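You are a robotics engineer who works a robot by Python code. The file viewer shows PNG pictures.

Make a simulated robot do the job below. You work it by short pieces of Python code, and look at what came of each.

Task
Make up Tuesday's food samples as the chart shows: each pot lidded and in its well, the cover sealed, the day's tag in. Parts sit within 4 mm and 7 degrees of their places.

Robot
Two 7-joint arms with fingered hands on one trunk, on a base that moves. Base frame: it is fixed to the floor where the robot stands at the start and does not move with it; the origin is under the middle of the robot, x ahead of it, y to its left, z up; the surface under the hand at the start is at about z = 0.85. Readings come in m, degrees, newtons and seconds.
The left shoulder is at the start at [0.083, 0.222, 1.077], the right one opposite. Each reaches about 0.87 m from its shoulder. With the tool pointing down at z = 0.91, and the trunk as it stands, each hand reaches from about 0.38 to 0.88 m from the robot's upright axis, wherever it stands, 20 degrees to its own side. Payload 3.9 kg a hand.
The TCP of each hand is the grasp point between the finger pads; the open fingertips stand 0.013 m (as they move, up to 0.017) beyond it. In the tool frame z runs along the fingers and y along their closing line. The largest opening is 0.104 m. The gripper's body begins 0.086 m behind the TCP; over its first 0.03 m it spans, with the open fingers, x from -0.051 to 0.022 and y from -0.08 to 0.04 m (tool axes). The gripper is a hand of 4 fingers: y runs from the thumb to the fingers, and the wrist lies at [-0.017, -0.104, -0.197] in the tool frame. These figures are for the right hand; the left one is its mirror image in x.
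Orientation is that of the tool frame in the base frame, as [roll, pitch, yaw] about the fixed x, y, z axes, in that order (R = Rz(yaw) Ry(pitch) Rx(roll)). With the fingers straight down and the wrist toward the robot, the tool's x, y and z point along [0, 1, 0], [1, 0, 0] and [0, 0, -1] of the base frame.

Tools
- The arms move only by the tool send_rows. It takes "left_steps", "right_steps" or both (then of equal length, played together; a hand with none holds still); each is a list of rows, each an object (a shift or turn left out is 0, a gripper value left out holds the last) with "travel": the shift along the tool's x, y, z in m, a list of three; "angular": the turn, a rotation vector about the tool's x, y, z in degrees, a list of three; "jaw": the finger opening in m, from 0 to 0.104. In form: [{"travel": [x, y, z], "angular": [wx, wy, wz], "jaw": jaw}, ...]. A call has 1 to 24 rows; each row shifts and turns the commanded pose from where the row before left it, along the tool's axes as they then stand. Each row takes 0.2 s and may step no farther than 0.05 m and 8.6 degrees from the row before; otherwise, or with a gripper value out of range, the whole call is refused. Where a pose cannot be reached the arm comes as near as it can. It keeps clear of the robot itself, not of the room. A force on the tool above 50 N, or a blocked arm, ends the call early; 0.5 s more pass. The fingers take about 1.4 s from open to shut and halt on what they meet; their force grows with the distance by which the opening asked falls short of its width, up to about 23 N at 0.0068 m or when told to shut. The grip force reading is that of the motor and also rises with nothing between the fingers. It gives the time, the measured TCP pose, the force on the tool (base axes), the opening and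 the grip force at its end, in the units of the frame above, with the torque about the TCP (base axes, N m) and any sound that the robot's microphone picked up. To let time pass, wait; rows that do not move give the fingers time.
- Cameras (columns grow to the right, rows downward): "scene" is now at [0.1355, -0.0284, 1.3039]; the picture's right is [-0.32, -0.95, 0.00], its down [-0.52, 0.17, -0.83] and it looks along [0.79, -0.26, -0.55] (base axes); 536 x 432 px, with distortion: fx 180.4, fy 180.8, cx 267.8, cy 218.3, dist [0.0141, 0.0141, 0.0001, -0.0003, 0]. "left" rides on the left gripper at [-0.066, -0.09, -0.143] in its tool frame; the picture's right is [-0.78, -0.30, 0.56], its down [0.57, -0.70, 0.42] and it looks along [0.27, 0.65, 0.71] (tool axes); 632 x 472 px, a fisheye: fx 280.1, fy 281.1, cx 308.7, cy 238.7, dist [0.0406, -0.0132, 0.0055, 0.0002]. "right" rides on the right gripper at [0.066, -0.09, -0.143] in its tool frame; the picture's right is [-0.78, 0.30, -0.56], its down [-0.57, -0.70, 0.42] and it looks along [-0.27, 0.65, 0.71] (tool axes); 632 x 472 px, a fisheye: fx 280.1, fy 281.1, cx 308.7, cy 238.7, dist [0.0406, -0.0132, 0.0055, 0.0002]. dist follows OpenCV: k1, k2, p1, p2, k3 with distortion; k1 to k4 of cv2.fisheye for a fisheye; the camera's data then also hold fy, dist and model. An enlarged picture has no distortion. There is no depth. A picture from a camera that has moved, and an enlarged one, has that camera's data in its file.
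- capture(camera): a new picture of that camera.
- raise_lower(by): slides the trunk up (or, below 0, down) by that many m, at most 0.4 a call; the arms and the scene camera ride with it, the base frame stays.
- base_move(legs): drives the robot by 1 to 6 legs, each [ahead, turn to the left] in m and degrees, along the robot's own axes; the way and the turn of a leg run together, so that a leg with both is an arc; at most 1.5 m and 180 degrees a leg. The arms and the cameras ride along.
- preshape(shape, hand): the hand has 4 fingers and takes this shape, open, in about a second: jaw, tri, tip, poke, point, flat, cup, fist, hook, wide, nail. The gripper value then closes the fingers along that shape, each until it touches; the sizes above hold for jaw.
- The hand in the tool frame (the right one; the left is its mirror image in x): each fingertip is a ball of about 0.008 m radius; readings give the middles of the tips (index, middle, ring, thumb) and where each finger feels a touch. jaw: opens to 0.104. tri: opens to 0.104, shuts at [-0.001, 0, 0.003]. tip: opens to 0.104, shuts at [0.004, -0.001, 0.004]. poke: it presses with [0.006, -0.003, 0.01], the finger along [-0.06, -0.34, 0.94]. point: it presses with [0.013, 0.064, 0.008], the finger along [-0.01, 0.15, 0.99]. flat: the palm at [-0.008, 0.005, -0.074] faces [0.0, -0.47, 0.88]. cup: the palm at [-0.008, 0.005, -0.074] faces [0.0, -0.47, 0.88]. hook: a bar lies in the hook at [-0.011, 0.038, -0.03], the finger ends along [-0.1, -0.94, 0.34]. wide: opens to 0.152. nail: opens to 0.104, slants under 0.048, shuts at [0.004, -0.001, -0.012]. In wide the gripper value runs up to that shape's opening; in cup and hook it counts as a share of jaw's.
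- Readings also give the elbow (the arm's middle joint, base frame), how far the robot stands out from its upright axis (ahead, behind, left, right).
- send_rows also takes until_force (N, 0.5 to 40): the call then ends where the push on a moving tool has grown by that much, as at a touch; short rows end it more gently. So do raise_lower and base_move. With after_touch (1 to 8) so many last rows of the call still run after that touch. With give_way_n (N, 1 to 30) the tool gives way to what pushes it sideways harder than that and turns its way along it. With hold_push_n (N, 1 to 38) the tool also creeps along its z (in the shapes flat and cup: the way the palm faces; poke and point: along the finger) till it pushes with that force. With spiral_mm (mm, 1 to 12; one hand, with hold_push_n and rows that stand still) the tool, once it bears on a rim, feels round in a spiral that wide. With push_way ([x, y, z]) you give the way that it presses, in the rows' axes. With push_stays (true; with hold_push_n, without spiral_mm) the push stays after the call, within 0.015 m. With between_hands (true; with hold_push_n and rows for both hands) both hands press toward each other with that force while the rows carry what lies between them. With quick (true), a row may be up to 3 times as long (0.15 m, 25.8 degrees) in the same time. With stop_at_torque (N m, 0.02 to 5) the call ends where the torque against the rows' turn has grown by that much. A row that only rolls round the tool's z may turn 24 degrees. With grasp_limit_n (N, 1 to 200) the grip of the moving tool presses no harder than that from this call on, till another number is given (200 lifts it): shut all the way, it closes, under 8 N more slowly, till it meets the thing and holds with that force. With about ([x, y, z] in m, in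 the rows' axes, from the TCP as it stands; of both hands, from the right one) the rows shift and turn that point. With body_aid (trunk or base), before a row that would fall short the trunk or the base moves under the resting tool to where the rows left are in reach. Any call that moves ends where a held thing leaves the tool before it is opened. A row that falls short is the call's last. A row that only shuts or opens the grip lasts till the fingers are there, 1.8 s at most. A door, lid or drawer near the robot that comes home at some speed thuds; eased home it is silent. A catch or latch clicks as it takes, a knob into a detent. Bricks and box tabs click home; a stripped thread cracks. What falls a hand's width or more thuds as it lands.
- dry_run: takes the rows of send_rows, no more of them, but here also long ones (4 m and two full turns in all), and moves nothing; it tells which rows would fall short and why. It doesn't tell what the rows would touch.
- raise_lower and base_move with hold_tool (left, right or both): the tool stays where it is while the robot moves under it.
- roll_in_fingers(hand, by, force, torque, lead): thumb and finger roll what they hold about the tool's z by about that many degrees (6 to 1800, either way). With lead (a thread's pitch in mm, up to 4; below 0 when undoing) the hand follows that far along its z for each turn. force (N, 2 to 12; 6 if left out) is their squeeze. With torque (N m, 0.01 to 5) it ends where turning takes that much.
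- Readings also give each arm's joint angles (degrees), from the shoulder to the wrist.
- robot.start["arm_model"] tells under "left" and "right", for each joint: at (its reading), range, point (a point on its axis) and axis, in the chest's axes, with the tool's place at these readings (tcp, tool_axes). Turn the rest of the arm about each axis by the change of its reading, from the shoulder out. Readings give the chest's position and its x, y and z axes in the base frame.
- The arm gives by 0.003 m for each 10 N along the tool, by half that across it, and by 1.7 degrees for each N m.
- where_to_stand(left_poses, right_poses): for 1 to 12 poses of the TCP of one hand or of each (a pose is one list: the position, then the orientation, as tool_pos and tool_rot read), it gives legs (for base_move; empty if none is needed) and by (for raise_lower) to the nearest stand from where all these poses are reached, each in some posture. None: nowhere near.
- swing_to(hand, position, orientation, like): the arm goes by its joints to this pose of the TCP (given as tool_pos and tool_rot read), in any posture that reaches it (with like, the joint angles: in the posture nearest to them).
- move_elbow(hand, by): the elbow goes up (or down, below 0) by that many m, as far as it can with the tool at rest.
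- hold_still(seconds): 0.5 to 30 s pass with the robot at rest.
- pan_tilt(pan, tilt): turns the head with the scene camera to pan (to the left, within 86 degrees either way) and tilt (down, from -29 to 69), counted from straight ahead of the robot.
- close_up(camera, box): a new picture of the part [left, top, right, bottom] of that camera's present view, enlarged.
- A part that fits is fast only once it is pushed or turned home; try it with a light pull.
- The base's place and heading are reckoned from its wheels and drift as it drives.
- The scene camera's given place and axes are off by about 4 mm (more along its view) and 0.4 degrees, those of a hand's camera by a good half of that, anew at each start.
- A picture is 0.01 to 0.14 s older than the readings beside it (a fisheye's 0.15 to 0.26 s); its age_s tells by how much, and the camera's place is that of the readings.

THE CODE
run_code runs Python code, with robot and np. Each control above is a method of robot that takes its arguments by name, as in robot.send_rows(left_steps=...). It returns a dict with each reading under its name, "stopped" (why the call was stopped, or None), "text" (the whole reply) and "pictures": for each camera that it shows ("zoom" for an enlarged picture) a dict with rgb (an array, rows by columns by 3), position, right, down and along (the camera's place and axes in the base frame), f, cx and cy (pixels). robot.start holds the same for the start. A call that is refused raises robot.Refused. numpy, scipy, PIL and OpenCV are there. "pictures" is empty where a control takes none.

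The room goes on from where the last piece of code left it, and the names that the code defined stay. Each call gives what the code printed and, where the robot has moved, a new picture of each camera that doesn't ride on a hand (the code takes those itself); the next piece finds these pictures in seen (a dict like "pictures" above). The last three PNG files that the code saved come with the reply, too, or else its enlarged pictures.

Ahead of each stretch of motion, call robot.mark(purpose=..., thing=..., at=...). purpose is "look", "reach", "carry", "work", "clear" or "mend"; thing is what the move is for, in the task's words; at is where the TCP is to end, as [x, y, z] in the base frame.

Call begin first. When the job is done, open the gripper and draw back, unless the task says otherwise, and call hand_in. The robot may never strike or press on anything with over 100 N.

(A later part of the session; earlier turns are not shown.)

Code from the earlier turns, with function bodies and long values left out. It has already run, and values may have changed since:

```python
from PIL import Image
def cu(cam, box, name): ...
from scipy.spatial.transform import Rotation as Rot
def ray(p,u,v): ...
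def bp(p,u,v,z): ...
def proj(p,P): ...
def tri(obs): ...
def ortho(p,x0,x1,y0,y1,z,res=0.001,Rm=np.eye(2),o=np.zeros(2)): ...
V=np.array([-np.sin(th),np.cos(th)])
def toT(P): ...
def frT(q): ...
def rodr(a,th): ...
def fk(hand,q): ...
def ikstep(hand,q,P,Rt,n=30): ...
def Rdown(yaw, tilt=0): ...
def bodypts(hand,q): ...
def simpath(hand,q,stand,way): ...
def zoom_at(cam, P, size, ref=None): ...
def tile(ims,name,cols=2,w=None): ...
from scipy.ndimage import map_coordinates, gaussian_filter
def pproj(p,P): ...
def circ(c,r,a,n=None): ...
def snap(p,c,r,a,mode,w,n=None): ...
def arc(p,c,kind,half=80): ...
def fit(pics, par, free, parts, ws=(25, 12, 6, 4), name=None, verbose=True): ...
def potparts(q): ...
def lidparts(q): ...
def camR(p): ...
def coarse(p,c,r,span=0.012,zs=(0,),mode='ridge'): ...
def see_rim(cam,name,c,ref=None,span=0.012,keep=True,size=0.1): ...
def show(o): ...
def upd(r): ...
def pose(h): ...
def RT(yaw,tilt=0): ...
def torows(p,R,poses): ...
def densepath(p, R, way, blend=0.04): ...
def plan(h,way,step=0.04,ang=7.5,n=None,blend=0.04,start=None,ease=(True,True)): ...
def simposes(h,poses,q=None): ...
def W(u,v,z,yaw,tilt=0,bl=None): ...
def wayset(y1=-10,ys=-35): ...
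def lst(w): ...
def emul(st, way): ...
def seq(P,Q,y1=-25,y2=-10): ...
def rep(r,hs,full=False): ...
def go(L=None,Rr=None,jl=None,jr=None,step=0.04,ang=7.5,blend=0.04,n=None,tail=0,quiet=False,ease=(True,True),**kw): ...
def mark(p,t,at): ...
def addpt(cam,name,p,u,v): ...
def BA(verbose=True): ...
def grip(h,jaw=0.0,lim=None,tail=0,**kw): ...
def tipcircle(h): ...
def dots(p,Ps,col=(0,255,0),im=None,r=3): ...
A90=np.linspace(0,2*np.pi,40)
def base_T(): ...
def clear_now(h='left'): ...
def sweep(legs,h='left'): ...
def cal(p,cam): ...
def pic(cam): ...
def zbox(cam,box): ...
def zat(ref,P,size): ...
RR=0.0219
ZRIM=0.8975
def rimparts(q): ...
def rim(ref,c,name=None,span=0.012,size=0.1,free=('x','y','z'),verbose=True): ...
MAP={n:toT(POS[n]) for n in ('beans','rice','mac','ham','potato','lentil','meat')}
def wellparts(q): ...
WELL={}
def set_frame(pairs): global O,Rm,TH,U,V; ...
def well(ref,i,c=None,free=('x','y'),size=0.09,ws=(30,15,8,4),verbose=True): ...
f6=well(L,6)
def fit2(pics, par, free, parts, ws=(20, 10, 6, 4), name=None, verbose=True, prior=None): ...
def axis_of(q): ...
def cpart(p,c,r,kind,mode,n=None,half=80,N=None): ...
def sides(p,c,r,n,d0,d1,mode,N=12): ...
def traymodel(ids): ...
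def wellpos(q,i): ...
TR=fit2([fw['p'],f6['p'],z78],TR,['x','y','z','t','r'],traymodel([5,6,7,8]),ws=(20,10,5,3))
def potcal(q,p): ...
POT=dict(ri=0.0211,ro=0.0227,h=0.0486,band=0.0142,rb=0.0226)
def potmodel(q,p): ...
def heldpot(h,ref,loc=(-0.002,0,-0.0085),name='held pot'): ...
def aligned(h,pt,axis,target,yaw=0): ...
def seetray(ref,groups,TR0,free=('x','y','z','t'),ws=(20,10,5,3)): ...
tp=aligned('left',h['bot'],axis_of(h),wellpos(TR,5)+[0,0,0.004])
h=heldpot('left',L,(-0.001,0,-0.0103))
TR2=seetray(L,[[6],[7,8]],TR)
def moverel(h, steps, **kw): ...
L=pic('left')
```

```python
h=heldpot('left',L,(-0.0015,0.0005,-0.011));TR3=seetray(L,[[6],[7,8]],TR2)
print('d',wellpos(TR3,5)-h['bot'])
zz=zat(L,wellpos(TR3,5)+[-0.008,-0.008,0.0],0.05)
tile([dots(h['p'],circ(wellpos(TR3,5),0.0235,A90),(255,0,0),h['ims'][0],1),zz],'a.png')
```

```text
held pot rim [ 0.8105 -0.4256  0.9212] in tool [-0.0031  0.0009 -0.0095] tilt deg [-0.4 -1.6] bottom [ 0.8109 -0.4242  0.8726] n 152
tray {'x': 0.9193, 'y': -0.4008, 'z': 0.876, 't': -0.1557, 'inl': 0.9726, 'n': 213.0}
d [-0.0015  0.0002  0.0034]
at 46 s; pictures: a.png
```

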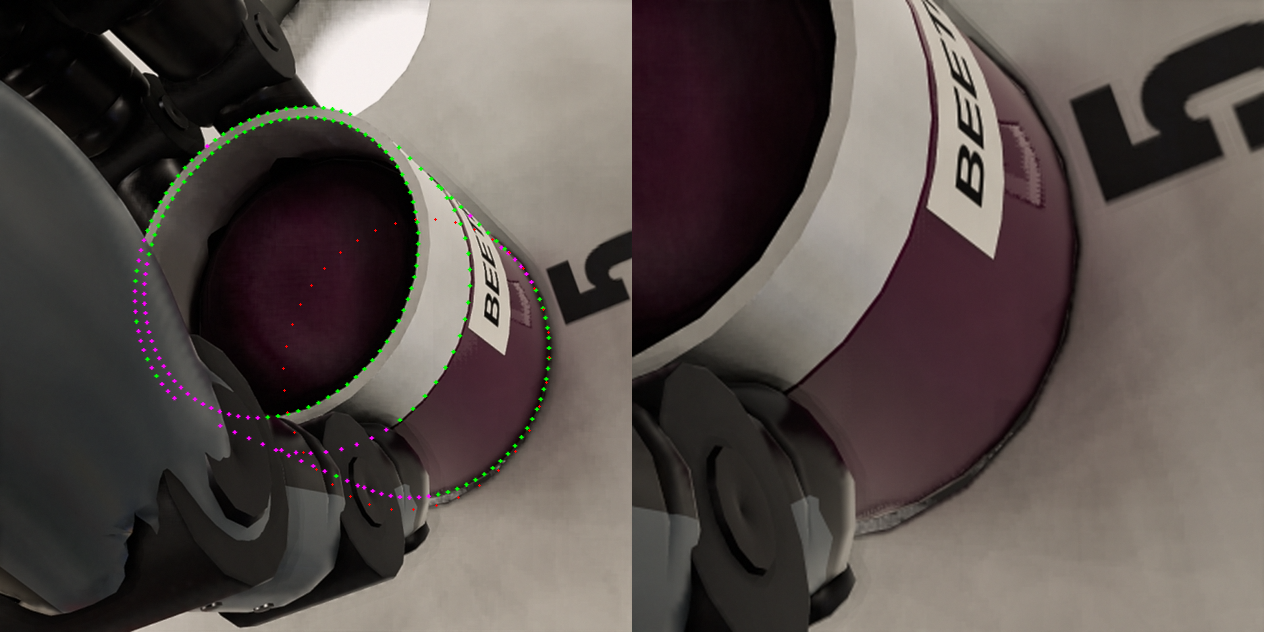

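```python
r=moverel('left',[[-0.0017,0.0005,-0.001]]+[[0,0,-0.004]]*6,until_force=5)
L=pic('left');tile([L,zat(L,wellpos(TR2,5)+[0,0,0.015],0.09)],'a.png')
```

```text
t 47.5 stopped: stopped in row 7 (left hand): the force on the tool changed by as much as was asked; the commanded pose now lies on the row's line, as far along as the tool got
{'left_touch': [[-0.0086, 0.0205, 0.0037], [0.0083, 0.0168, 0.0043], None, [0.0003, -0.0233, 0.0032]], "left joints allow a turn about the tool's z of": [100.0, -130.0], 'stopped in row 7 (left hand)': "the force on the tool changed by as much as was asked; the commanded pose now lies on the row's line, as far along as the tool got"}
left {'tool_pos': [0.8068, -0.4219, 0.8972], 'tool_rot': [-178.9, 3.0, 89.8], 'force': [0.9, 1.4, -0.2], 'ft_torque': [0.03, -0.06, 0.02], 'width': 0.0343, 'grip_force': 10.3, 'fingertips': [[-0.0094, 0.0249, 0.0046], [0.0113, 0.0213, 0.0033], [0.0304, -0.0047, -0.0635], [0.0004, -0.0308, 0.0027]], 'joint angles': [-36.9, 26.0, 51.0, 95.4, 25.2, -60.6, 39.7], 'elbow': [0.3801, -0.2695, 1.0884]}
 moved mm [ -2.6   1.1 -14.4]
at 48 s; pictures: scene, a.png
```

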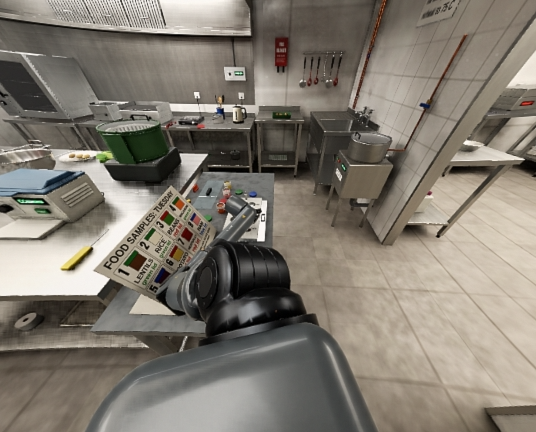

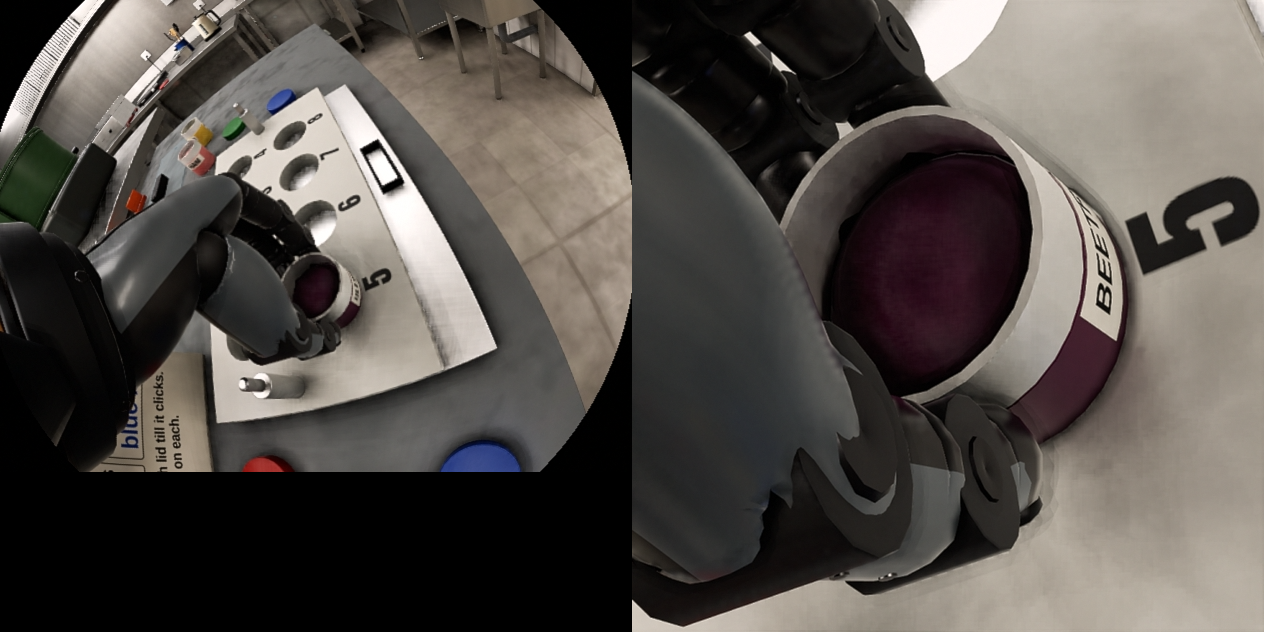

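```python
def floormodel(q,p): return [cpart(p,np.array([q['x'],q['y'],q['z']-q['d']]),0.0235,'far','out_dark',None,45)]
c=wellpos(TR,6)
g=fit2([f6['p']],dict(x=c[0],y=c[1],z=c[2],d=0.02),['d'],lambda q,p:[cpart(p,np.array([q['x'],q['y'],q['z']-q['d']]),0.0235,'far','edge',None,45)],ws=(20,10,5))
TR4=seetray(L,[[7,8]],TR3)
p,R=pose('left');c=p+R@[-0.002,0.0005,-0.009];z=zat(L,c,0.08)
def pottop(q,p): return potmodel(q,p)[:3]
h=fit2([z],dict(POT,x=c[0],y=c[1],z=c[2],a=0,b=0),['x','y','z','a','b'],pottop,ws=(20,12,6,4,3))
print('rim over tray',h['c']-wellpos(TR4,5))
tile(g['ims']+h['ims'],'a.png')
```

```text
{'d': 0.0197, 'inl': 0.6, 'n': 27.0}
tray {'x': 0.919, 'y': -0.4011, 'z': 0.8771, 't': -0.1555, 'inl': 1.0, 'n': 117.0}
 {'x': 0.8093, 'y': -0.4249, 'z': 0.9072, 'a': -0.008, 'b': -0.0122, 'inl': 0.9741, 'n': 113.0}
rim over tray [ 0.0002 -0.0006  0.0301]
at 48 s; pictures: a.png
```

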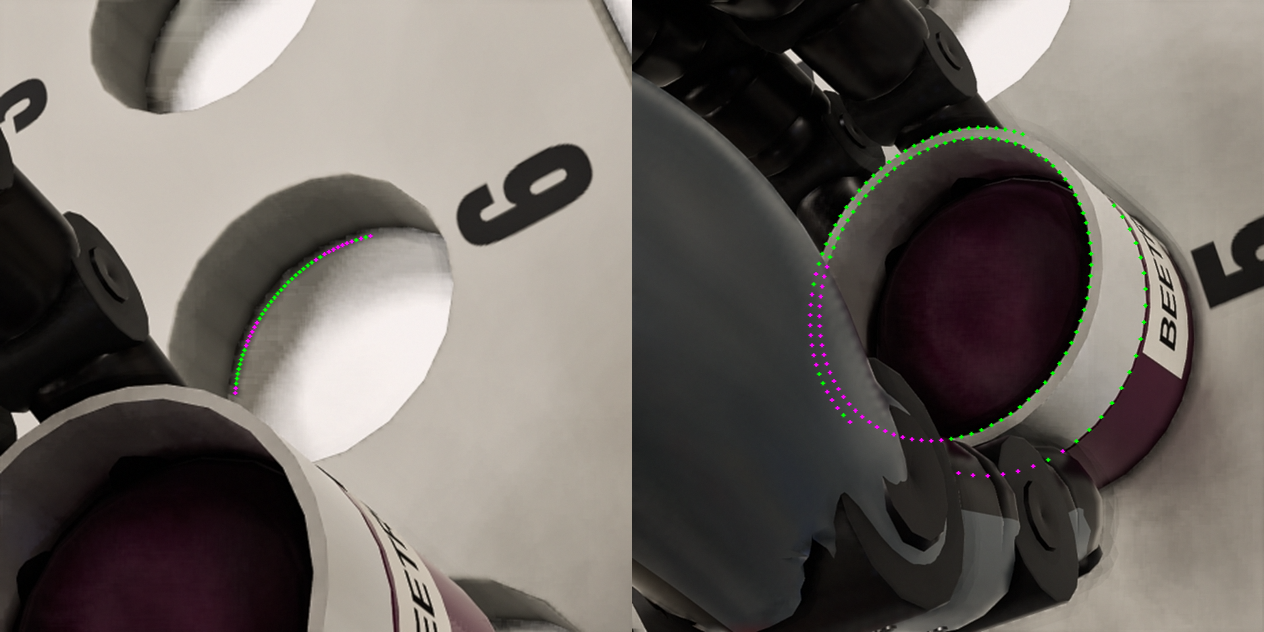

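```python
def release_go(h,way,jaw,jaw2=None,k2=3,step=0.045,tail=0,**kw):
    ps=plan(h,way,step);rs=torows(*pose(h),ps)
    if jaw2: rs[min(k2,len(rs)-1)]['jaw']=float(jaw2)
    r=upd(robot.send_rows(**{h+'_steps':[{'jaw':float(jaw)}]+rs+[{'travel':[0,0,0]}]*tail},**kw));rep(r,[h])
    p,R=pose(h);print(' rows',len(rs)+1,'off mm',np.round((p-way[-1][0])*1000,1));return r
# keep the table frame tied to the tray
cT=np.mean([WELL[i] for i in WELL],0);tT=np.arctan2(*(WELL[4]-WELL[1])[[1,0]])
WELL={i:wellpos(dict(x=cT[0],y=cT[1],z=0.8775,t=tT),i) for i in WELL}
set_frame([(WELL[i],wellpos(TR4,i)) for i in WELL])
p,R=pose('left');top=W(0.42,0.085,1.23,-10)
way=[(p+[0,0,0.08],R,0.03),top]
mark('clear','beetroot pot',top[0])
r=release_go('left',way,0.058,0.078)
print(toT(r['left_elbow']),base_T(),sweep([[-0.5,0]]))
L=pic('left');tile([L,zat(L,frT(WELL[5]),0.2)],'a.png')
```

```text
frame [ 0.3246 -0.4902] -9.957971419508768 res mm [[-0.0, 0.0], [-0.0, 0.0], [-0.0, 0.0], [-0.0, 0.0], [-0.0, 0.0], [-0.0, 0.0], [-0.0, 0.0], [-0.0, 0.0]]
t 51.2 stopped: None
{"left joints allow a turn about the tool's z of": [110.0, -60.0]}
left {'tool_pos': [0.7554, -0.4789, 1.2299], 'tool_rot': [-179.6, 0.3, 69.9], 'force': [0.2, -0.5, 0.2], 'ft_torque': [-0.01, 0.0, -0.01], 'width': 0.0771, 'grip_force': 0.1, 'fingertips': [[-0.0102, 0.046, 0.0045], [0.0111, 0.0471, 0.0039], [0.0308, -0.0067, -0.0543], [0.0002, -0.0484, 0.0033]], 'joint angles': [-47.7, 50.3, 83.0, 116.8, 59.3, -98.2, 30.9], 'elbow': [0.4621, -0.2498, 1.1985]}
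 rows 11 off mm [ 2.4  0.2 -0.1]
[0.0938 0.2606 1.1985] [ -0.298    0.0387 -74.742 ] (np.float64(0.02), array([ -0.43 ,   0.521, -74.742]), array([0.291 , 0.5675, 1.2164]))
at 51 s; pictures: scene, a.png
```

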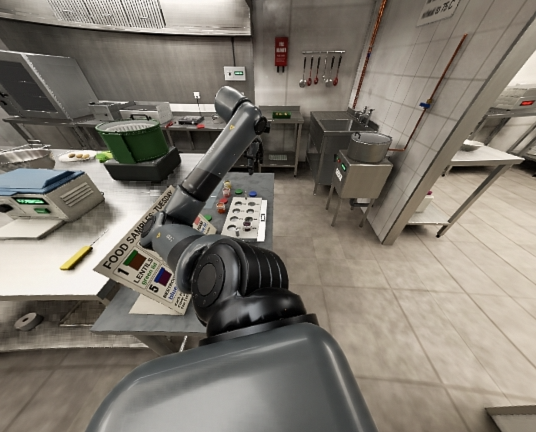

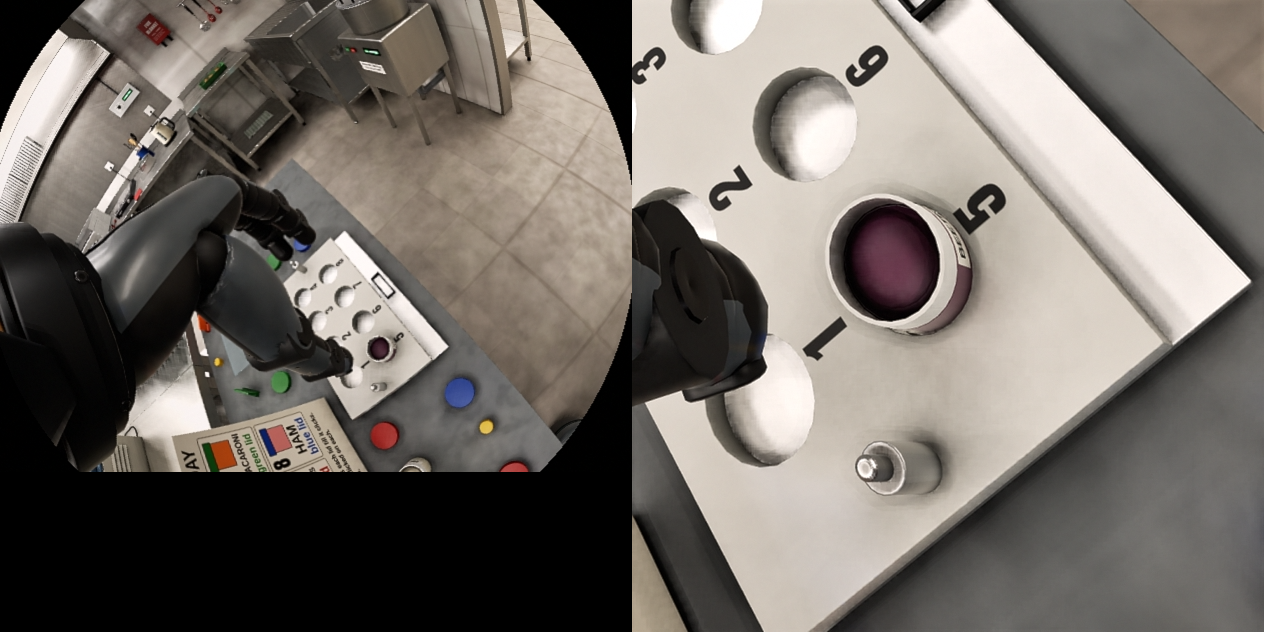

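```python
mark('reach','lentils pot',frT([0.286,0.547,0.889]))
r=upd(robot.raise_lower(by=0.05));print(sweep([[-0.5,0]]))
r=upd(robot.base_move(legs=[[-0.5,0]]));rep(r,['left']);print(base_T(),toT(r['left_elbow']),toT(r['left_tool_pos']))
L=pic('left')
Image.fromarray(dots(L,[frT(MAP[n]) for n in MAP],r=2)).save('a.png')
```

```text
(np.float64(0.07), array([ -0.43 ,   0.521, -74.742]), array([0.2909, 0.5689, 1.2651]))
t 55.8 stopped: None
left {'tool_pos': [0.7139, 0.0187, 1.2817], 'tool_rot': [-179.6, 0.4, 69.9], 'force': [0.0, 0.3, 0.2], 'ft_torque': [-0.01, -0.01, 0.03], 'width': 0.0771, 'grip_force': 0.0, 'fingertips': [[-0.0102, 0.046, 0.0045], [0.0111, 0.0471, 0.0039], [0.0308, -0.0067, -0.0543], [0.0002, -0.0484, 0.0033]], 'joint angles': [-47.5, 50.1, 82.8, 116.8, 59.1, -98.2, 30.8], 'elbow': [0.4229, 0.247, 1.2489]}
[ -0.4254   0.5262 -75.242 ] [-0.0307  0.7431  1.2489] [0.2954 0.5686 1.2817]
at 56 s; pictures: scene, a.png
```

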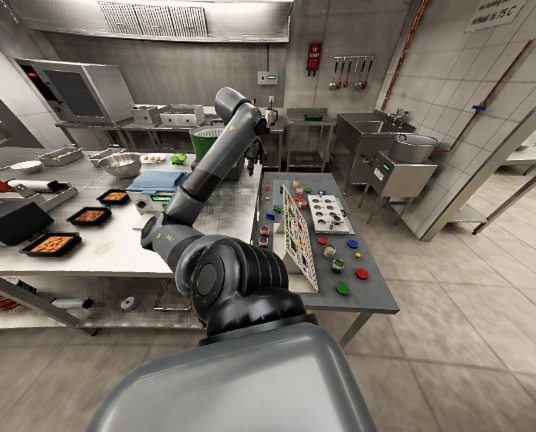

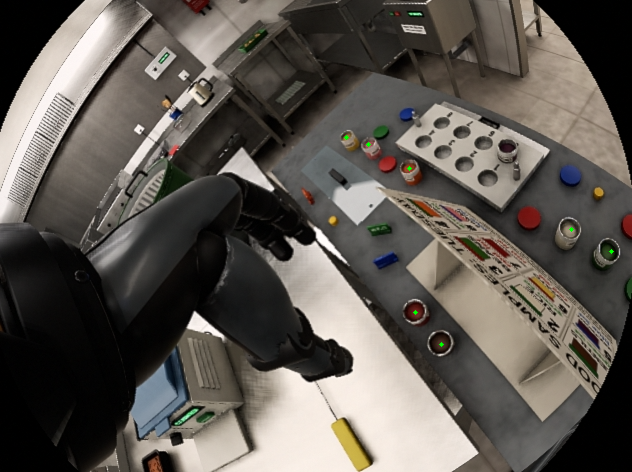

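```python
def standpot(ref,c,name='',span=0.012,fixz=None,size=0.1,verbose=True):
    z=zat(ref,np.array(c)-[0,0,0.012],size);c=coarse(z,c,RR,span)
    fr_=['x','y'] if fixz else ['x','y','z']
    g=fit2([z],dict(POT,x=c[0],y=c[1],z=c[2]),fr_,lambda q,p:potmodel(q,p)[:2],ws=(8,5,3),name=name,verbose=verbose);g['p']=z;return g
gs={n:standpot(L,frT(MAP[n]),n,0.02) for n in ('lentil','meat','rice','beans')}
for n in gs:print(n,toT(gs[n]['c'])-MAP[n])
set_frame([(MAP[n],gs[n]['c']) for n in gs])
c=gs['lentil']['c']
way=[(np.r_[c[:2]+0.015*V,1.08],RT(-35),0.08),(np.r_[c[:2],0.935],RT(-40))]
ps=plan('left',way,step=0.047);print(robot.dry_run(left_steps=torows(*pose('left'),ps))['text'])
o=simposes('left',ps);print('arm',min(a[0] for a in o),'hand',min(a[1] for a in o),'err',max(a[2] for a in o),o[-1][3],o[-1][4])
tile([g['ims'][0] for g in gs.values()],'a.png',4,1600)
```

```text
lentil {'x': 0.7046, 'y': -0.0013, 'z': 0.8939, 'inl': 1.0, 'n': 135.0}
meat {'x': 0.7828, 'y': -0.0163, 'z': 0.8944, 'inl': 1.0, 'n': 135.0}
rice {'x': 0.6143, 'y': -0.3185, 'z': 0.8948, 'inl': 1.0, 'n': 135.0}
beans {'x': 0.5255, 'y': -0.3212, 'z': 0.895, 'inl': 1.0, 'n': 135.0}
lentil [ 0.0039  0.     -0.0045]
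meat [ 0.0039 -0.0006 -0.004 ]
rice [ 0.0039 -0.0015 -0.0036]
beans [ 0.0032 -0.0013 -0.0034]
frame [ 0.3281 -0.4917] -9.958325359397117 res mm [[-0.3, -0.8], [-0.2, -0.3], [-0.1, 0.7], [0.6, 0.4]]
every row is in reach
left fingertips at the last pose, as now bent (base frame): [[0.726, -0.044, 0.93], [0.743, -0.031, 0.93], [0.723, 0.023, 0.988], [0.674, 0.035, 0.931]]
arm 0.114792282302017 hand 0.05557552911192255 err 1.616609589258173e-05 [-0.1236  0.7169  1.1373] [-38.3851  24.5284  50.3617 102.0942  53.3232 -57.9687 -14.0587]
at 56 s; pictures: scene, a.png
```

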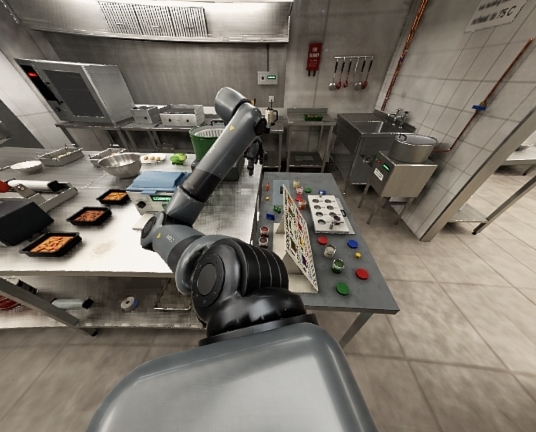

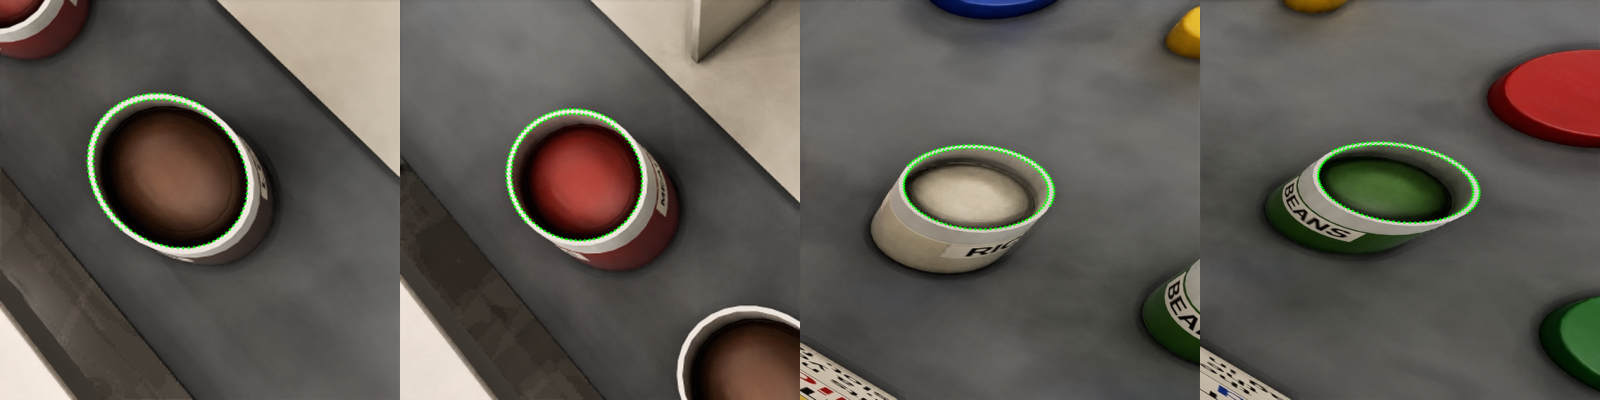

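```python
POT=dict(ri=0.021,ro=0.02255,h=0.0483,band=0.0141,rb=0.0225);RR=0.0218
def to_grasp(h,g,R,zoff=-0.0085,off=(0,0),step=0.02):
    c=g['c'];t=np.r_[c[:2],ZRIM+zoff]-R@[off[0],off[1],0];p,_=pose(h)
    way=[(np.r_[t[:2],max(t[2]+0.02,min(p[2]-0.012,t[2]+0.03))],R,0.008),(t-[0,0,0.0012],R)]
    return go(**{'L' if h=='left' else 'Rr':way},step=step,until_force=4)
r=go(L=way,jl=0.066,step=0.047,tail=2)
L=pic('left');g=standpot(L,np.r_[c[:2],ZRIM],'lentil')
if g['n']>70 and np.linalg.norm(g['c'][:2]-c[:2])<0.01:
    r=to_grasp('left',g,RT(-40))
    L2=pic('left');tile([g['ims'][0],zat(L2,g['c'],0.12)],'a.png')
else: tile([L,g['ims'][0]],'a.png')
```

```text
t 58.5 stopped: None
{'left_mean force': [0.15, 0.0, -0.2], 'right_mean force': [0.14, 0.14, 0.12], "left joints allow a turn about the tool's z of": [170.0, -210.0]}
left {'tool_pos': [0.7061, -0.0021, 0.9356], 'tool_rot': [179.9, 0.0, 40.1], 'force': [-0.4, 0.1, 0.0], 'ft_torque': [0.0, 0.01, 0.01], 'width': 0.0653, 'grip_force': 0.0, 'fingertips': [[-0.0111, 0.0413, 0.0041], [0.0114, 0.0415, 0.0042], [0.0298, -0.0074, -0.0531], [-0.0005, -0.0412, 0.0026]], 'joint angles': [-37.6, 24.1, 50.9, 101.7, 53.1, -58.4, -14.9], 'elbow': [0.3293, 0.231, 1.1335]}
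 rows 12 left off mm [ 1.5 -0.8  0.6] deg [-0.08 -0.06  0.06]
lentil {'x': 0.7036, 'y': -0.0069, 'z': 0.8995, 'inl': 1.0, 'n': 135.0}
t 60.9 stopped: None
{"left joints allow a turn about the tool's z of": [160.0, -200.0]}
left {'tool_pos': [0.7023, -0.006, 0.8855], 'tool_rot': [179.9, 0.0, 40.1], 'force': [0.8, 0.8, -0.4], 'ft_torque': [0.0, -0.01, -0.01], 'width': 0.0653, 'grip_force': 0.1, 'fingertips': [[-0.0111, 0.0413, 0.0041], [0.0114, 0.0415, 0.0042], [0.0298, -0.0074, -0.0531], [-0.0005, -0.0412, 0.0026]], 'joint angles': [-35.0, 22.6, 47.5, 96.1, 51.3, -53.3, -17.8], 'elbow': [0.323, 0.2205, 1.1262]}
 rows 4 left off mm [-1.3  0.9 -2.3] deg [-0.08 -0.06  0.06]
at 61 s; pictures: scene, a.png
```

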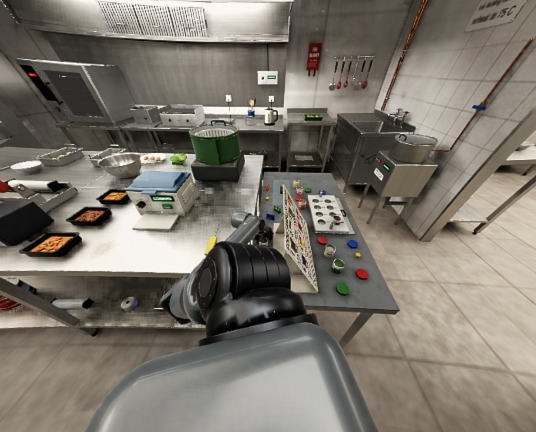

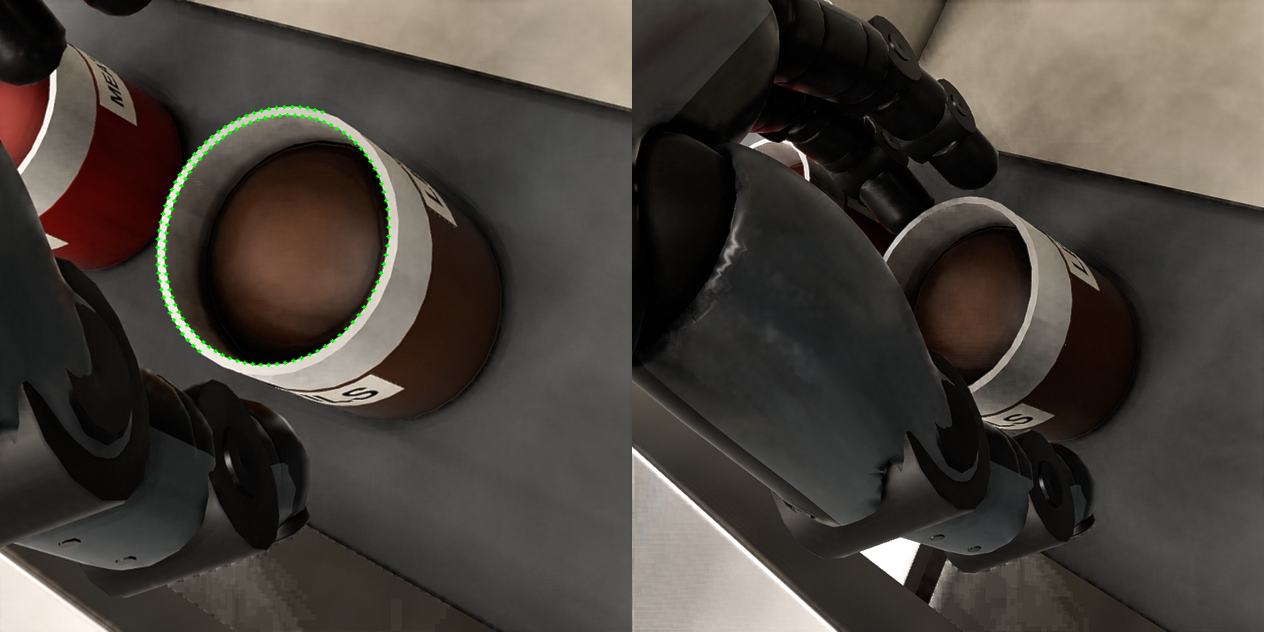

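```python
def inhand(h,loc=(0,0,-0.01),ref=None):
    ref=ref or pic(h);p,R=pose(h);c=p+R@np.array(loc);z=zat(ref,c,0.08);best=None
    for d in ((0,0,0),(0.003,0,0),(-0.003,0,0),(0,0.003,0),(0,-0.003,0)):
        g=fit2([z],dict(POT,x=c[0]+d[0],y=c[1]+d[1],z=c[2]),['x','y','z'],lambda q,p:potmodel(q,p)[:3],ws=(20,12,6,4,3),verbose=False)
        if best is None or g['n']>best['n']:best=g
    print('pot in tool',R.T@(best['c']-p),best['c'],best['n']);return best
g=inhand('left',(0,0,-0.013))
r=upd(robot.send_rows(left_steps=[{'travel':[0,0,-0.003]},{'jaw':0.0},{'travel':[0,0,0]}],grasp_limit_n=10));rep(r,['left'])
L=pic('left');g=inhand('left',(0,0,-0.011),L)
tile([L,g['ims'][0]],'a.png')
```

```text
pot in tool [ 0.0014  0.001  -0.0151] [ 0.704  -0.0059  0.9006] 101
t 63.2 stopped: None
{'left_mean force': [0.04, 0.33, -0.33], 'left_touch': [[-0.0083, 0.0207, 0.0027], [0.0075, 0.0198, 0.0035], None, [0.0002, -0.0229, 0.0032]], 'right_mean force': [-0.22, 0.25, -0.15], "left joints allow a turn about the tool's z of": [160.0, -200.0]}
left {'tool_pos': [0.702, -0.0066, 0.8898], 'tool_rot': [179.9, -0.1, 40.1], 'force': [0.2, 0.0, 0.8], 'ft_torque': [0.0, 0.01, -0.02], 'width': 0.0387, 'grip_force': 6.9, 'fingertips': [[-0.0087, 0.0252, 0.0039], [0.0103, 0.0248, 0.0039], [0.0302, -0.007, -0.0599], [0.0001, -0.0295, 0.0037]], 'joint angles': [-35.1, 22.7, 47.6, 96.5, 51.2, -53.6, -17.5], 'elbow': [0.3235, 0.218, 1.1252]}
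pot in tool [ 0.0021  0.0017 -0.0104] [ 0.7047 -0.0066  0.9002] 98
at 63 s; pictures: scene, a.png
```

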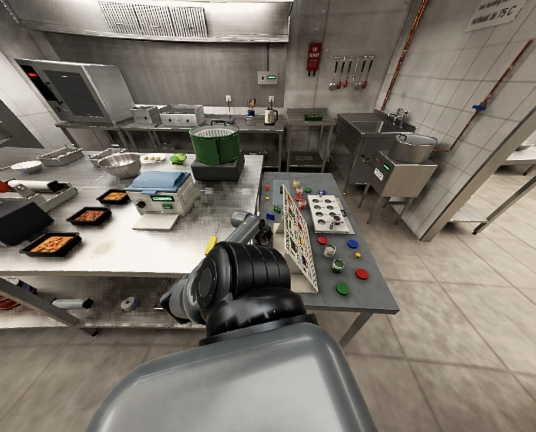

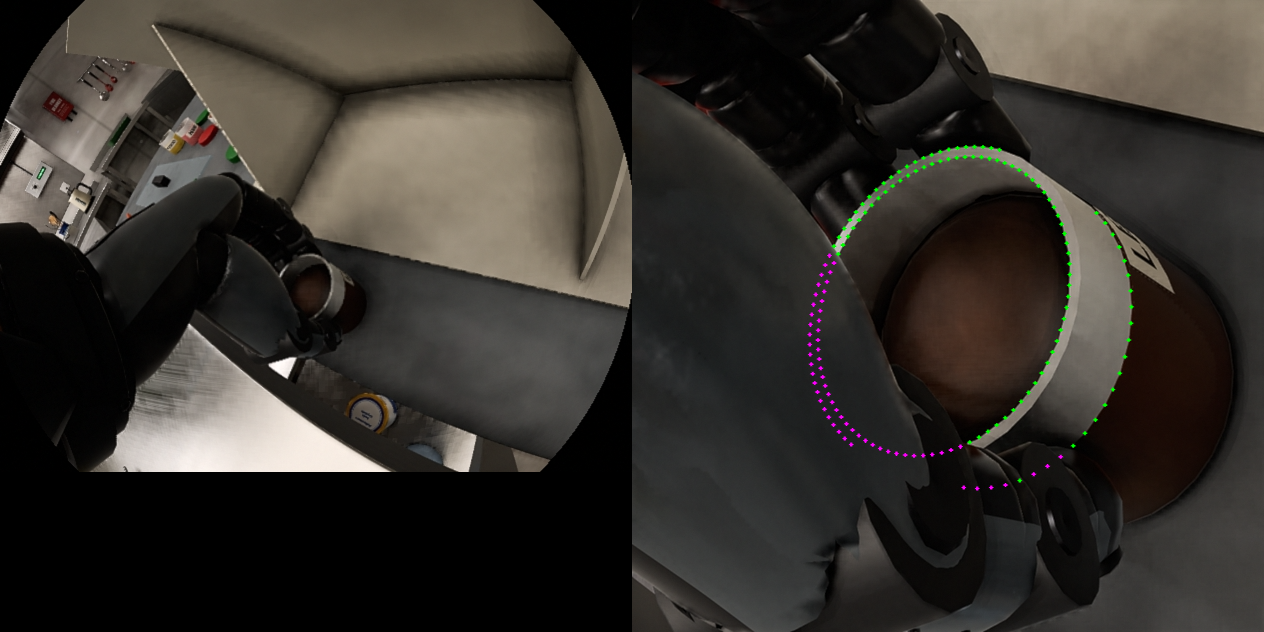

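```python
mark('carry','lentils pot',frT([0.466,0.227,0.897]))
p,R=pose('left')
r=go(L=[(p+[0,0,0.07],R,0.03),W(0.305,0.58,1.275,-20)],step=0.047)
s=sweep([[0.5,0]]);print(toT(r['left_elbow']),s)
if s[0]>0.035:
    r=upd(robot.base_move(legs=[[0.5,0]]));rep(r,['left']);print(base_T(),toT(r['left_elbow']),toT(r['left_tool_pos']))
L=pic('left');Image.fromarray(dots(L,[frT(w) for w in WELL.values()],r=2)).save('a.png')
```

```text
t 65.8 stopped: None
{'left_touch': [[-0.0078, 0.021, 0.0037], [0.0077, 0.0199, 0.0045], None, [0.0, -0.022, 0.0028]], "left joints allow a turn about the tool's z of": [100.0, -70.0]}
left {'tool_pos': [0.7306, 0.025, 1.2736], 'tool_rot': [-179.5, -0.2, 59.8], 'force': [-0.5, -0.1, -0.3], 'ft_torque': [0.02, 0.02, 0.01], 'width': 0.0371, 'grip_force': 9.9, 'fingertips': [[-0.0087, 0.0252, 0.0039], [0.0103, 0.0248, 0.0039], [0.0305, -0.0038, -0.0651], [0.0001, -0.0295, 0.0037]], 'joint angles': [-46.2, 50.2, 83.8, 111.5, 63.4, -95.3, 17.7], 'elbow': [0.4214, 0.2457, 1.2501]}
 rows 11 left off mm [ 1.8 -1.8 -1.4] deg [ 0.42  0.33 -0.24]
[-0.0357  0.7424  1.2501] (np.float64(0.067), array([ -0.302,   0.043, -75.242]), array([0.4332, 0.0955, 1.2584]))
t 68.9 stopped: None
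{'left_touch': [[-0.0079, 0.0199, 0.0029], [0.0074, 0.0201, 0.0048], None, [-0.0009, -0.0218, 0.0046]]}
left {'tool_pos': [0.7775, -0.4567, 1.2735], 'tool_rot': [-179.5, -0.2, 60.3], 'force': [-0.8, 0.3, 0.2], 'ft_torque': [-0.04, 0.02, 0.02], 'width': 0.0372, 'grip_force': 9.3, 'fingertips': [[-0.0087, 0.0252, 0.0039], [0.0103, 0.0248, 0.0039], [0.0305, -0.0038, -0.0651], [0.0001, -0.0295, 0.0037]], 'joint angles': [-46.2, 50.1, 83.8, 111.5, 63.3, -95.2, 17.6], 'elbow': [0.4694, -0.2416, 1.2442]}
[ -0.3011   0.0506 -74.7417] [0.0959 0.2708 1.2442] [0.4365 0.1122 1.2735]
at 69 s; pictures: scene, a.png
```

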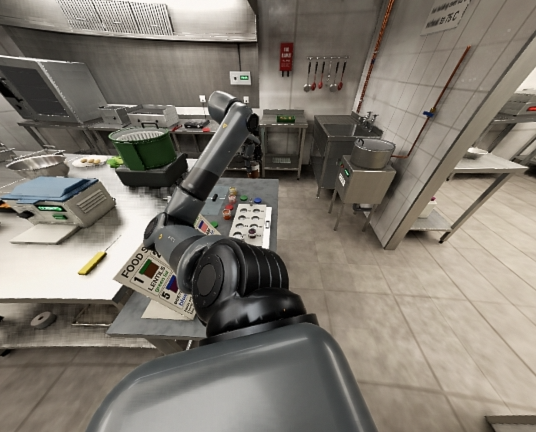

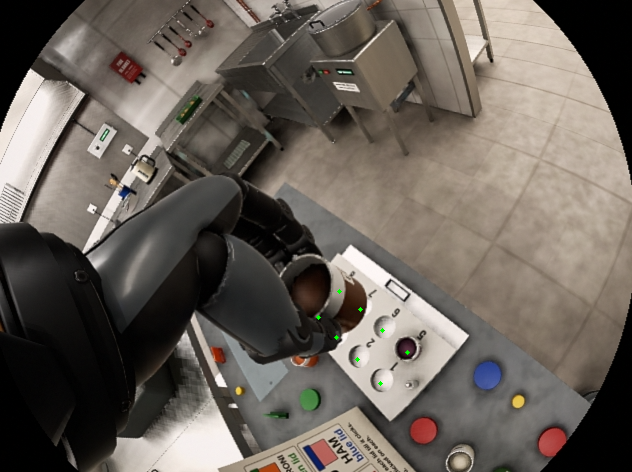

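```python
def tray_from_map():
    c=np.mean([frT(WELL[i]) for i in WELL],0);d=frT(WELL[4])-frT(WELL[1]);return dict(x=c[0],y=c[1],z=0.8775,t=np.arctan2(d[1],d[0]),r=0.0235)
def traycoarse(ref,ids,TR0,span=0.02):
    z=zat(ref,np.mean([wellpos(TR0,i) for i in ids],0),0.25);g=gaussian_filter(z['rgb'].astype(float).mean(-1),1.5);gy,gx=np.gradient(g);E=np.minimum(np.hypot(gx,gy),4)
    P=np.concatenate([circ(wellpos(TR0,i),0.0235,A90) for i in ids]);best=(-1,0,0)
    for dx in np.arange(-span,span,0.001):
        for dy in np.arange(-span,span,0.001):
            uv=pproj(z,P+[dx,dy,0]);s=map_coordinates(E,[uv[:,1],uv[:,0]],order=0).mean()
            if s>best[0]:best=(s,dx,dy)
    q=dict(TR0);q['x']+=best[1];q['y']+=best[2];return q
TRa=traycoarse(L,[1,2,6],tray_from_map());TRa=seetray(L,[[1,2],[6]],TRa,ws=(10,5,3))
set_frame([(WELL[i],wellpos(TRa,i)) for i in WELL])
h=heldpot('left',L,(0.002,0.0015,-0.011))
tile(h['ims']+TRa['ims'],'a.png',3,1600)
tp=aligned('left',h['bot'],axis_of(h),np.r_[wellpos(TRa,1)[:2],0.8775+0.010],yaw=-3)
way=[(tp[0]+[0,0,0.09],tp[1],0.06),tp]
ps=plan('left',way,step=0.047);print(robot.dry_run(left_steps=torows(*pose('left'),ps))['text'])
o=simposes('left',ps);print('arm',min(a[0] for a in o),'hand',min(a[1] for a in o),'err',max(a[2] for a in o),o[-1][3],o[-1][4])
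```

```text
tray {'x': 0.9224, 'y': -0.4101, 'z': 0.8763, 't': -0.1636, 'inl': 0.9585, 'n': 231.0}
frame [ 0.3273 -0.4945] -10.421503127841284 res mm [[-0.0, 0.0], [-0.0, 0.0], [-0.0, 0.0], [0.0, 0.0], [-0.0, 0.0], [-0.0, 0.0], [-0.0, 0.0], [0.0, 0.0]]
held pot rim [ 0.7799 -0.4555  1.2834] in tool [ 0.0023  0.0013 -0.0099] tilt deg [-0.3  1.2] bottom [ 0.7801 -0.4565  1.2351] n 140
every row is in reach
left fingertips at the last pose, as now bent (base frame): [[0.839, -0.378, 0.92], [0.849, -0.36, 0.921], [0.836, -0.331, 0.991], [0.798, -0.341, 0.923]]
arm 0.08809883243367476 hand 0.06989722662484285 err 1.817827505880414e-05 [0.0247 0.2451 1.1447] [-36.546   28.2843  61.6858  83.0777  53.6555 -57.0751 -16.8004]
at 69 s; pictures: scene, a.png
```

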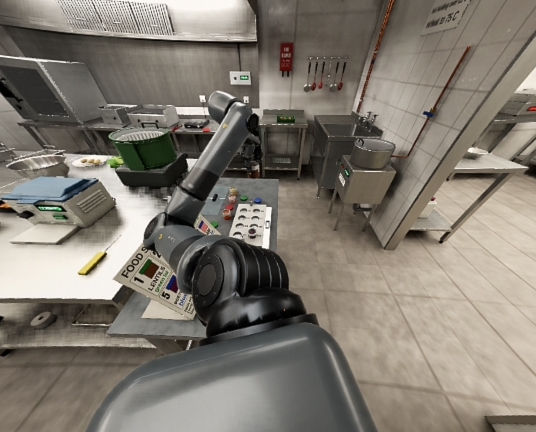

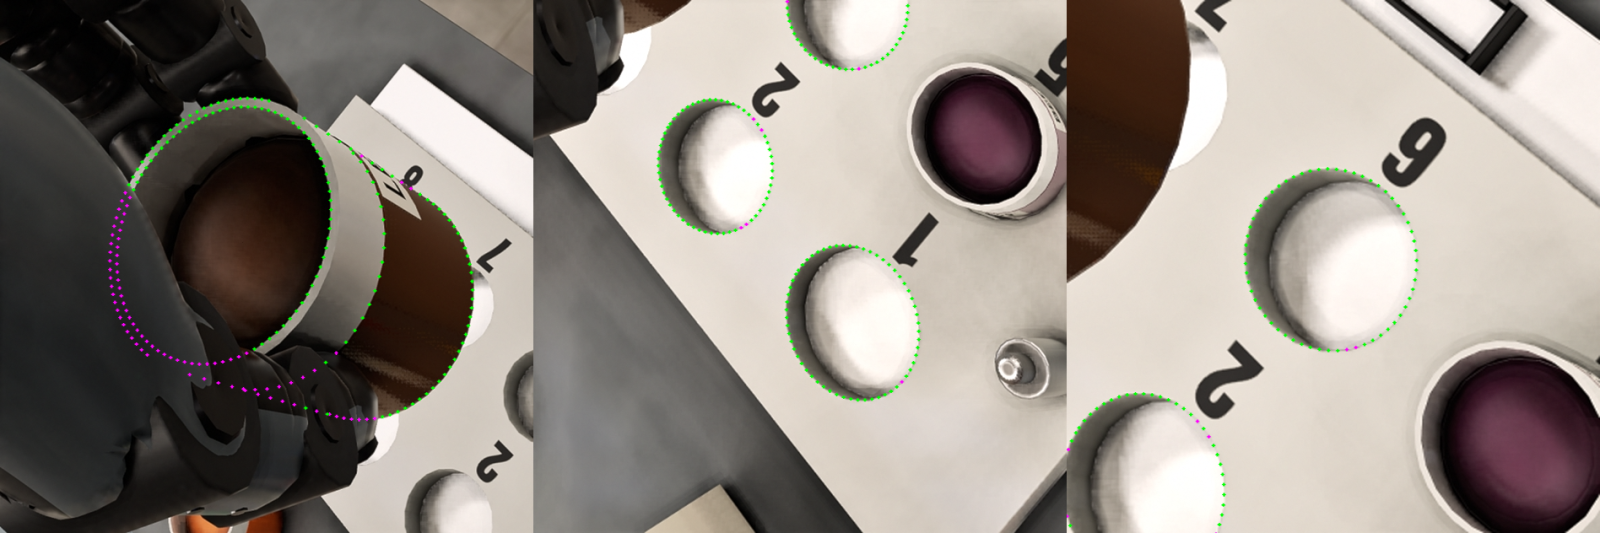

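```python
def check_over(hand,i,groups,TR0,loc):
    ref=pic(hand);g=heldpot(hand,ref,loc);T=seetray(ref,groups,TR0,ws=(25,12,6,3))
    d=wellpos(T,i)-g['bot'];print('well - foot mm',np.round(d*1000,1))
    tile([dots(g['p'],circ(wellpos(T,i),0.0235,A90),(255,0,0),g['ims'][0],1)]+T['ims'],'a.png',3,1600);return g,T,d
r=go(L=way,step=0.047,tail=2)
h,TRb,d=check_over('left',1,[[1],[6,7]],TRa,(0.002,0.0013,-0.01))
```

```text
t 71.7 stopped: None
{'left_mean force': [0.31, 0.02, -0.83], 'left_touch': [[-0.0079, 0.0212, 0.0025], [0.0081, 0.0199, 0.0031], None, [0.0, -0.0232, 0.0036]], 'right_mean force': [-0.11, -0.13, -0.01], "left joints allow a turn about the tool's z of": [60.0, -150.0]}
left {'tool_pos': [0.8215, -0.3606, 0.9239], 'tool_rot': [-178.7, -1.2, 57.3], 'force': [0.3, -0.6, -0.7], 'ft_torque': [-0.01, -0.01, 0.02], 'width': 0.0372, 'grip_force': 10.3, 'fingertips': [[-0.0087, 0.0252, 0.0039], [0.0103, 0.0248, 0.0039], [0.0305, -0.0038, -0.0651], [0.0001, -0.0295, 0.0037]], 'joint angles': [-35.9, 27.7, 61.6, 83.4, 52.7, -56.9, -16.6], 'elbow': [0.3949, -0.2614, 1.1422]}
 rows 12 left off mm [-1.3 -6.1 -2. ] deg [ 0.05 -0.09  0.01]
held pot rim [ 0.8247 -0.3601  0.9339] in tool [ 0.0024  0.0022 -0.01  ] tilt deg [-0.3 -0.1] bottom [ 0.825  -0.36    0.8856] n 143
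tray {'x': 0.9225, 'y': -0.4131, 'z': 0.8771, 't': -0.167, 'inl': 0.9664, 'n': 144.0}
well - foot mm [ 0.7  3.8 -8.5]
at 72 s; pictures: scene, a.png
```

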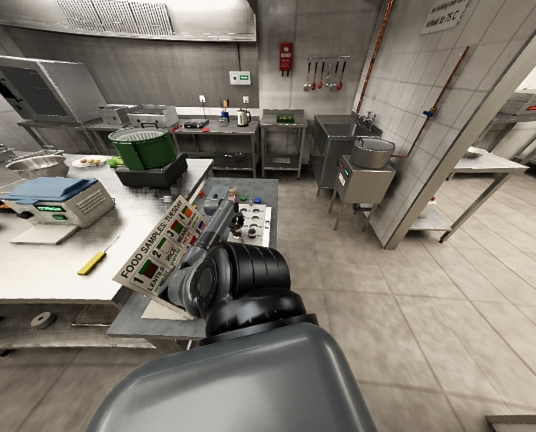

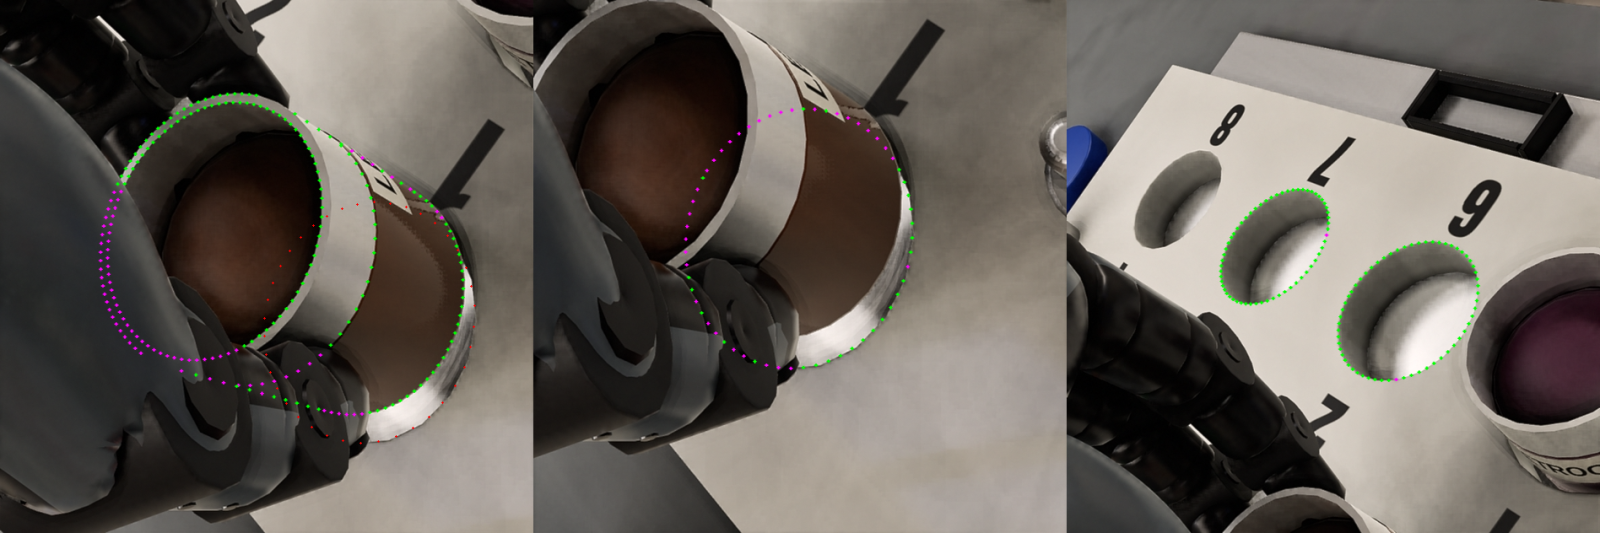

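```python
r=moverel('left',[[d[0]*0.7,d[1]*0.7,-0.002],[d[0]*0.3,d[1]*0.3,-0.003],[0,0,0],[0,0,0]])
h,TRb,d=check_over('left',1,[[1],[6,7]],TRb,(0.002,0.002,-0.01))
```

```text
t 72.5 stopped: None
{'left_mean force': [0.41, -0.23, -0.8], 'left_touch': [[-0.008, 0.021, 0.0022], [0.0082, 0.0199, 0.0037], None, [-0.0003, -0.0235, 0.0037]], 'right_mean force': [-0.11, -0.41, -0.15], "left joints allow a turn about the tool's z of": [60.0, -150.0]}
left {'tool_pos': [0.8228, -0.356, 0.9196], 'tool_rot': [-178.7, -1.1, 57.3], 'force': [0.5, 0.3, -0.6], 'ft_torque': [-0.02, -0.01, 0.01], 'width': 0.0372, 'grip_force': 10.1, 'fingertips': [[-0.0087, 0.0252, 0.0039], [0.0103, 0.0248, 0.0039], [0.0305, -0.0038, -0.0651], [0.0008, -0.0292, 0.0031]], 'joint angles': [-35.9, 27.8, 61.7, 82.4, 53.3, -56.5, -17.5], 'elbow': [0.3949, -0.2614, 1.1422]}
 moved mm [ 1.3  4.6 -4.3]
held pot rim [ 0.8245 -0.3534  0.9299] in tool [ 0.0033 -0.0002 -0.0103] tilt deg [-0.4 -0. ] bottom [ 0.8248 -0.3534  0.8816] n 142
tray {'x': 0.9215, 'y': -0.4115, 'z': 0.8773, 't': -0.1663, 'inl': 0.9615, 'n': 150.0}
well - foot mm [-0.3 -1.3 -4.3]
at 73 s; pictures: scene, a.png
```

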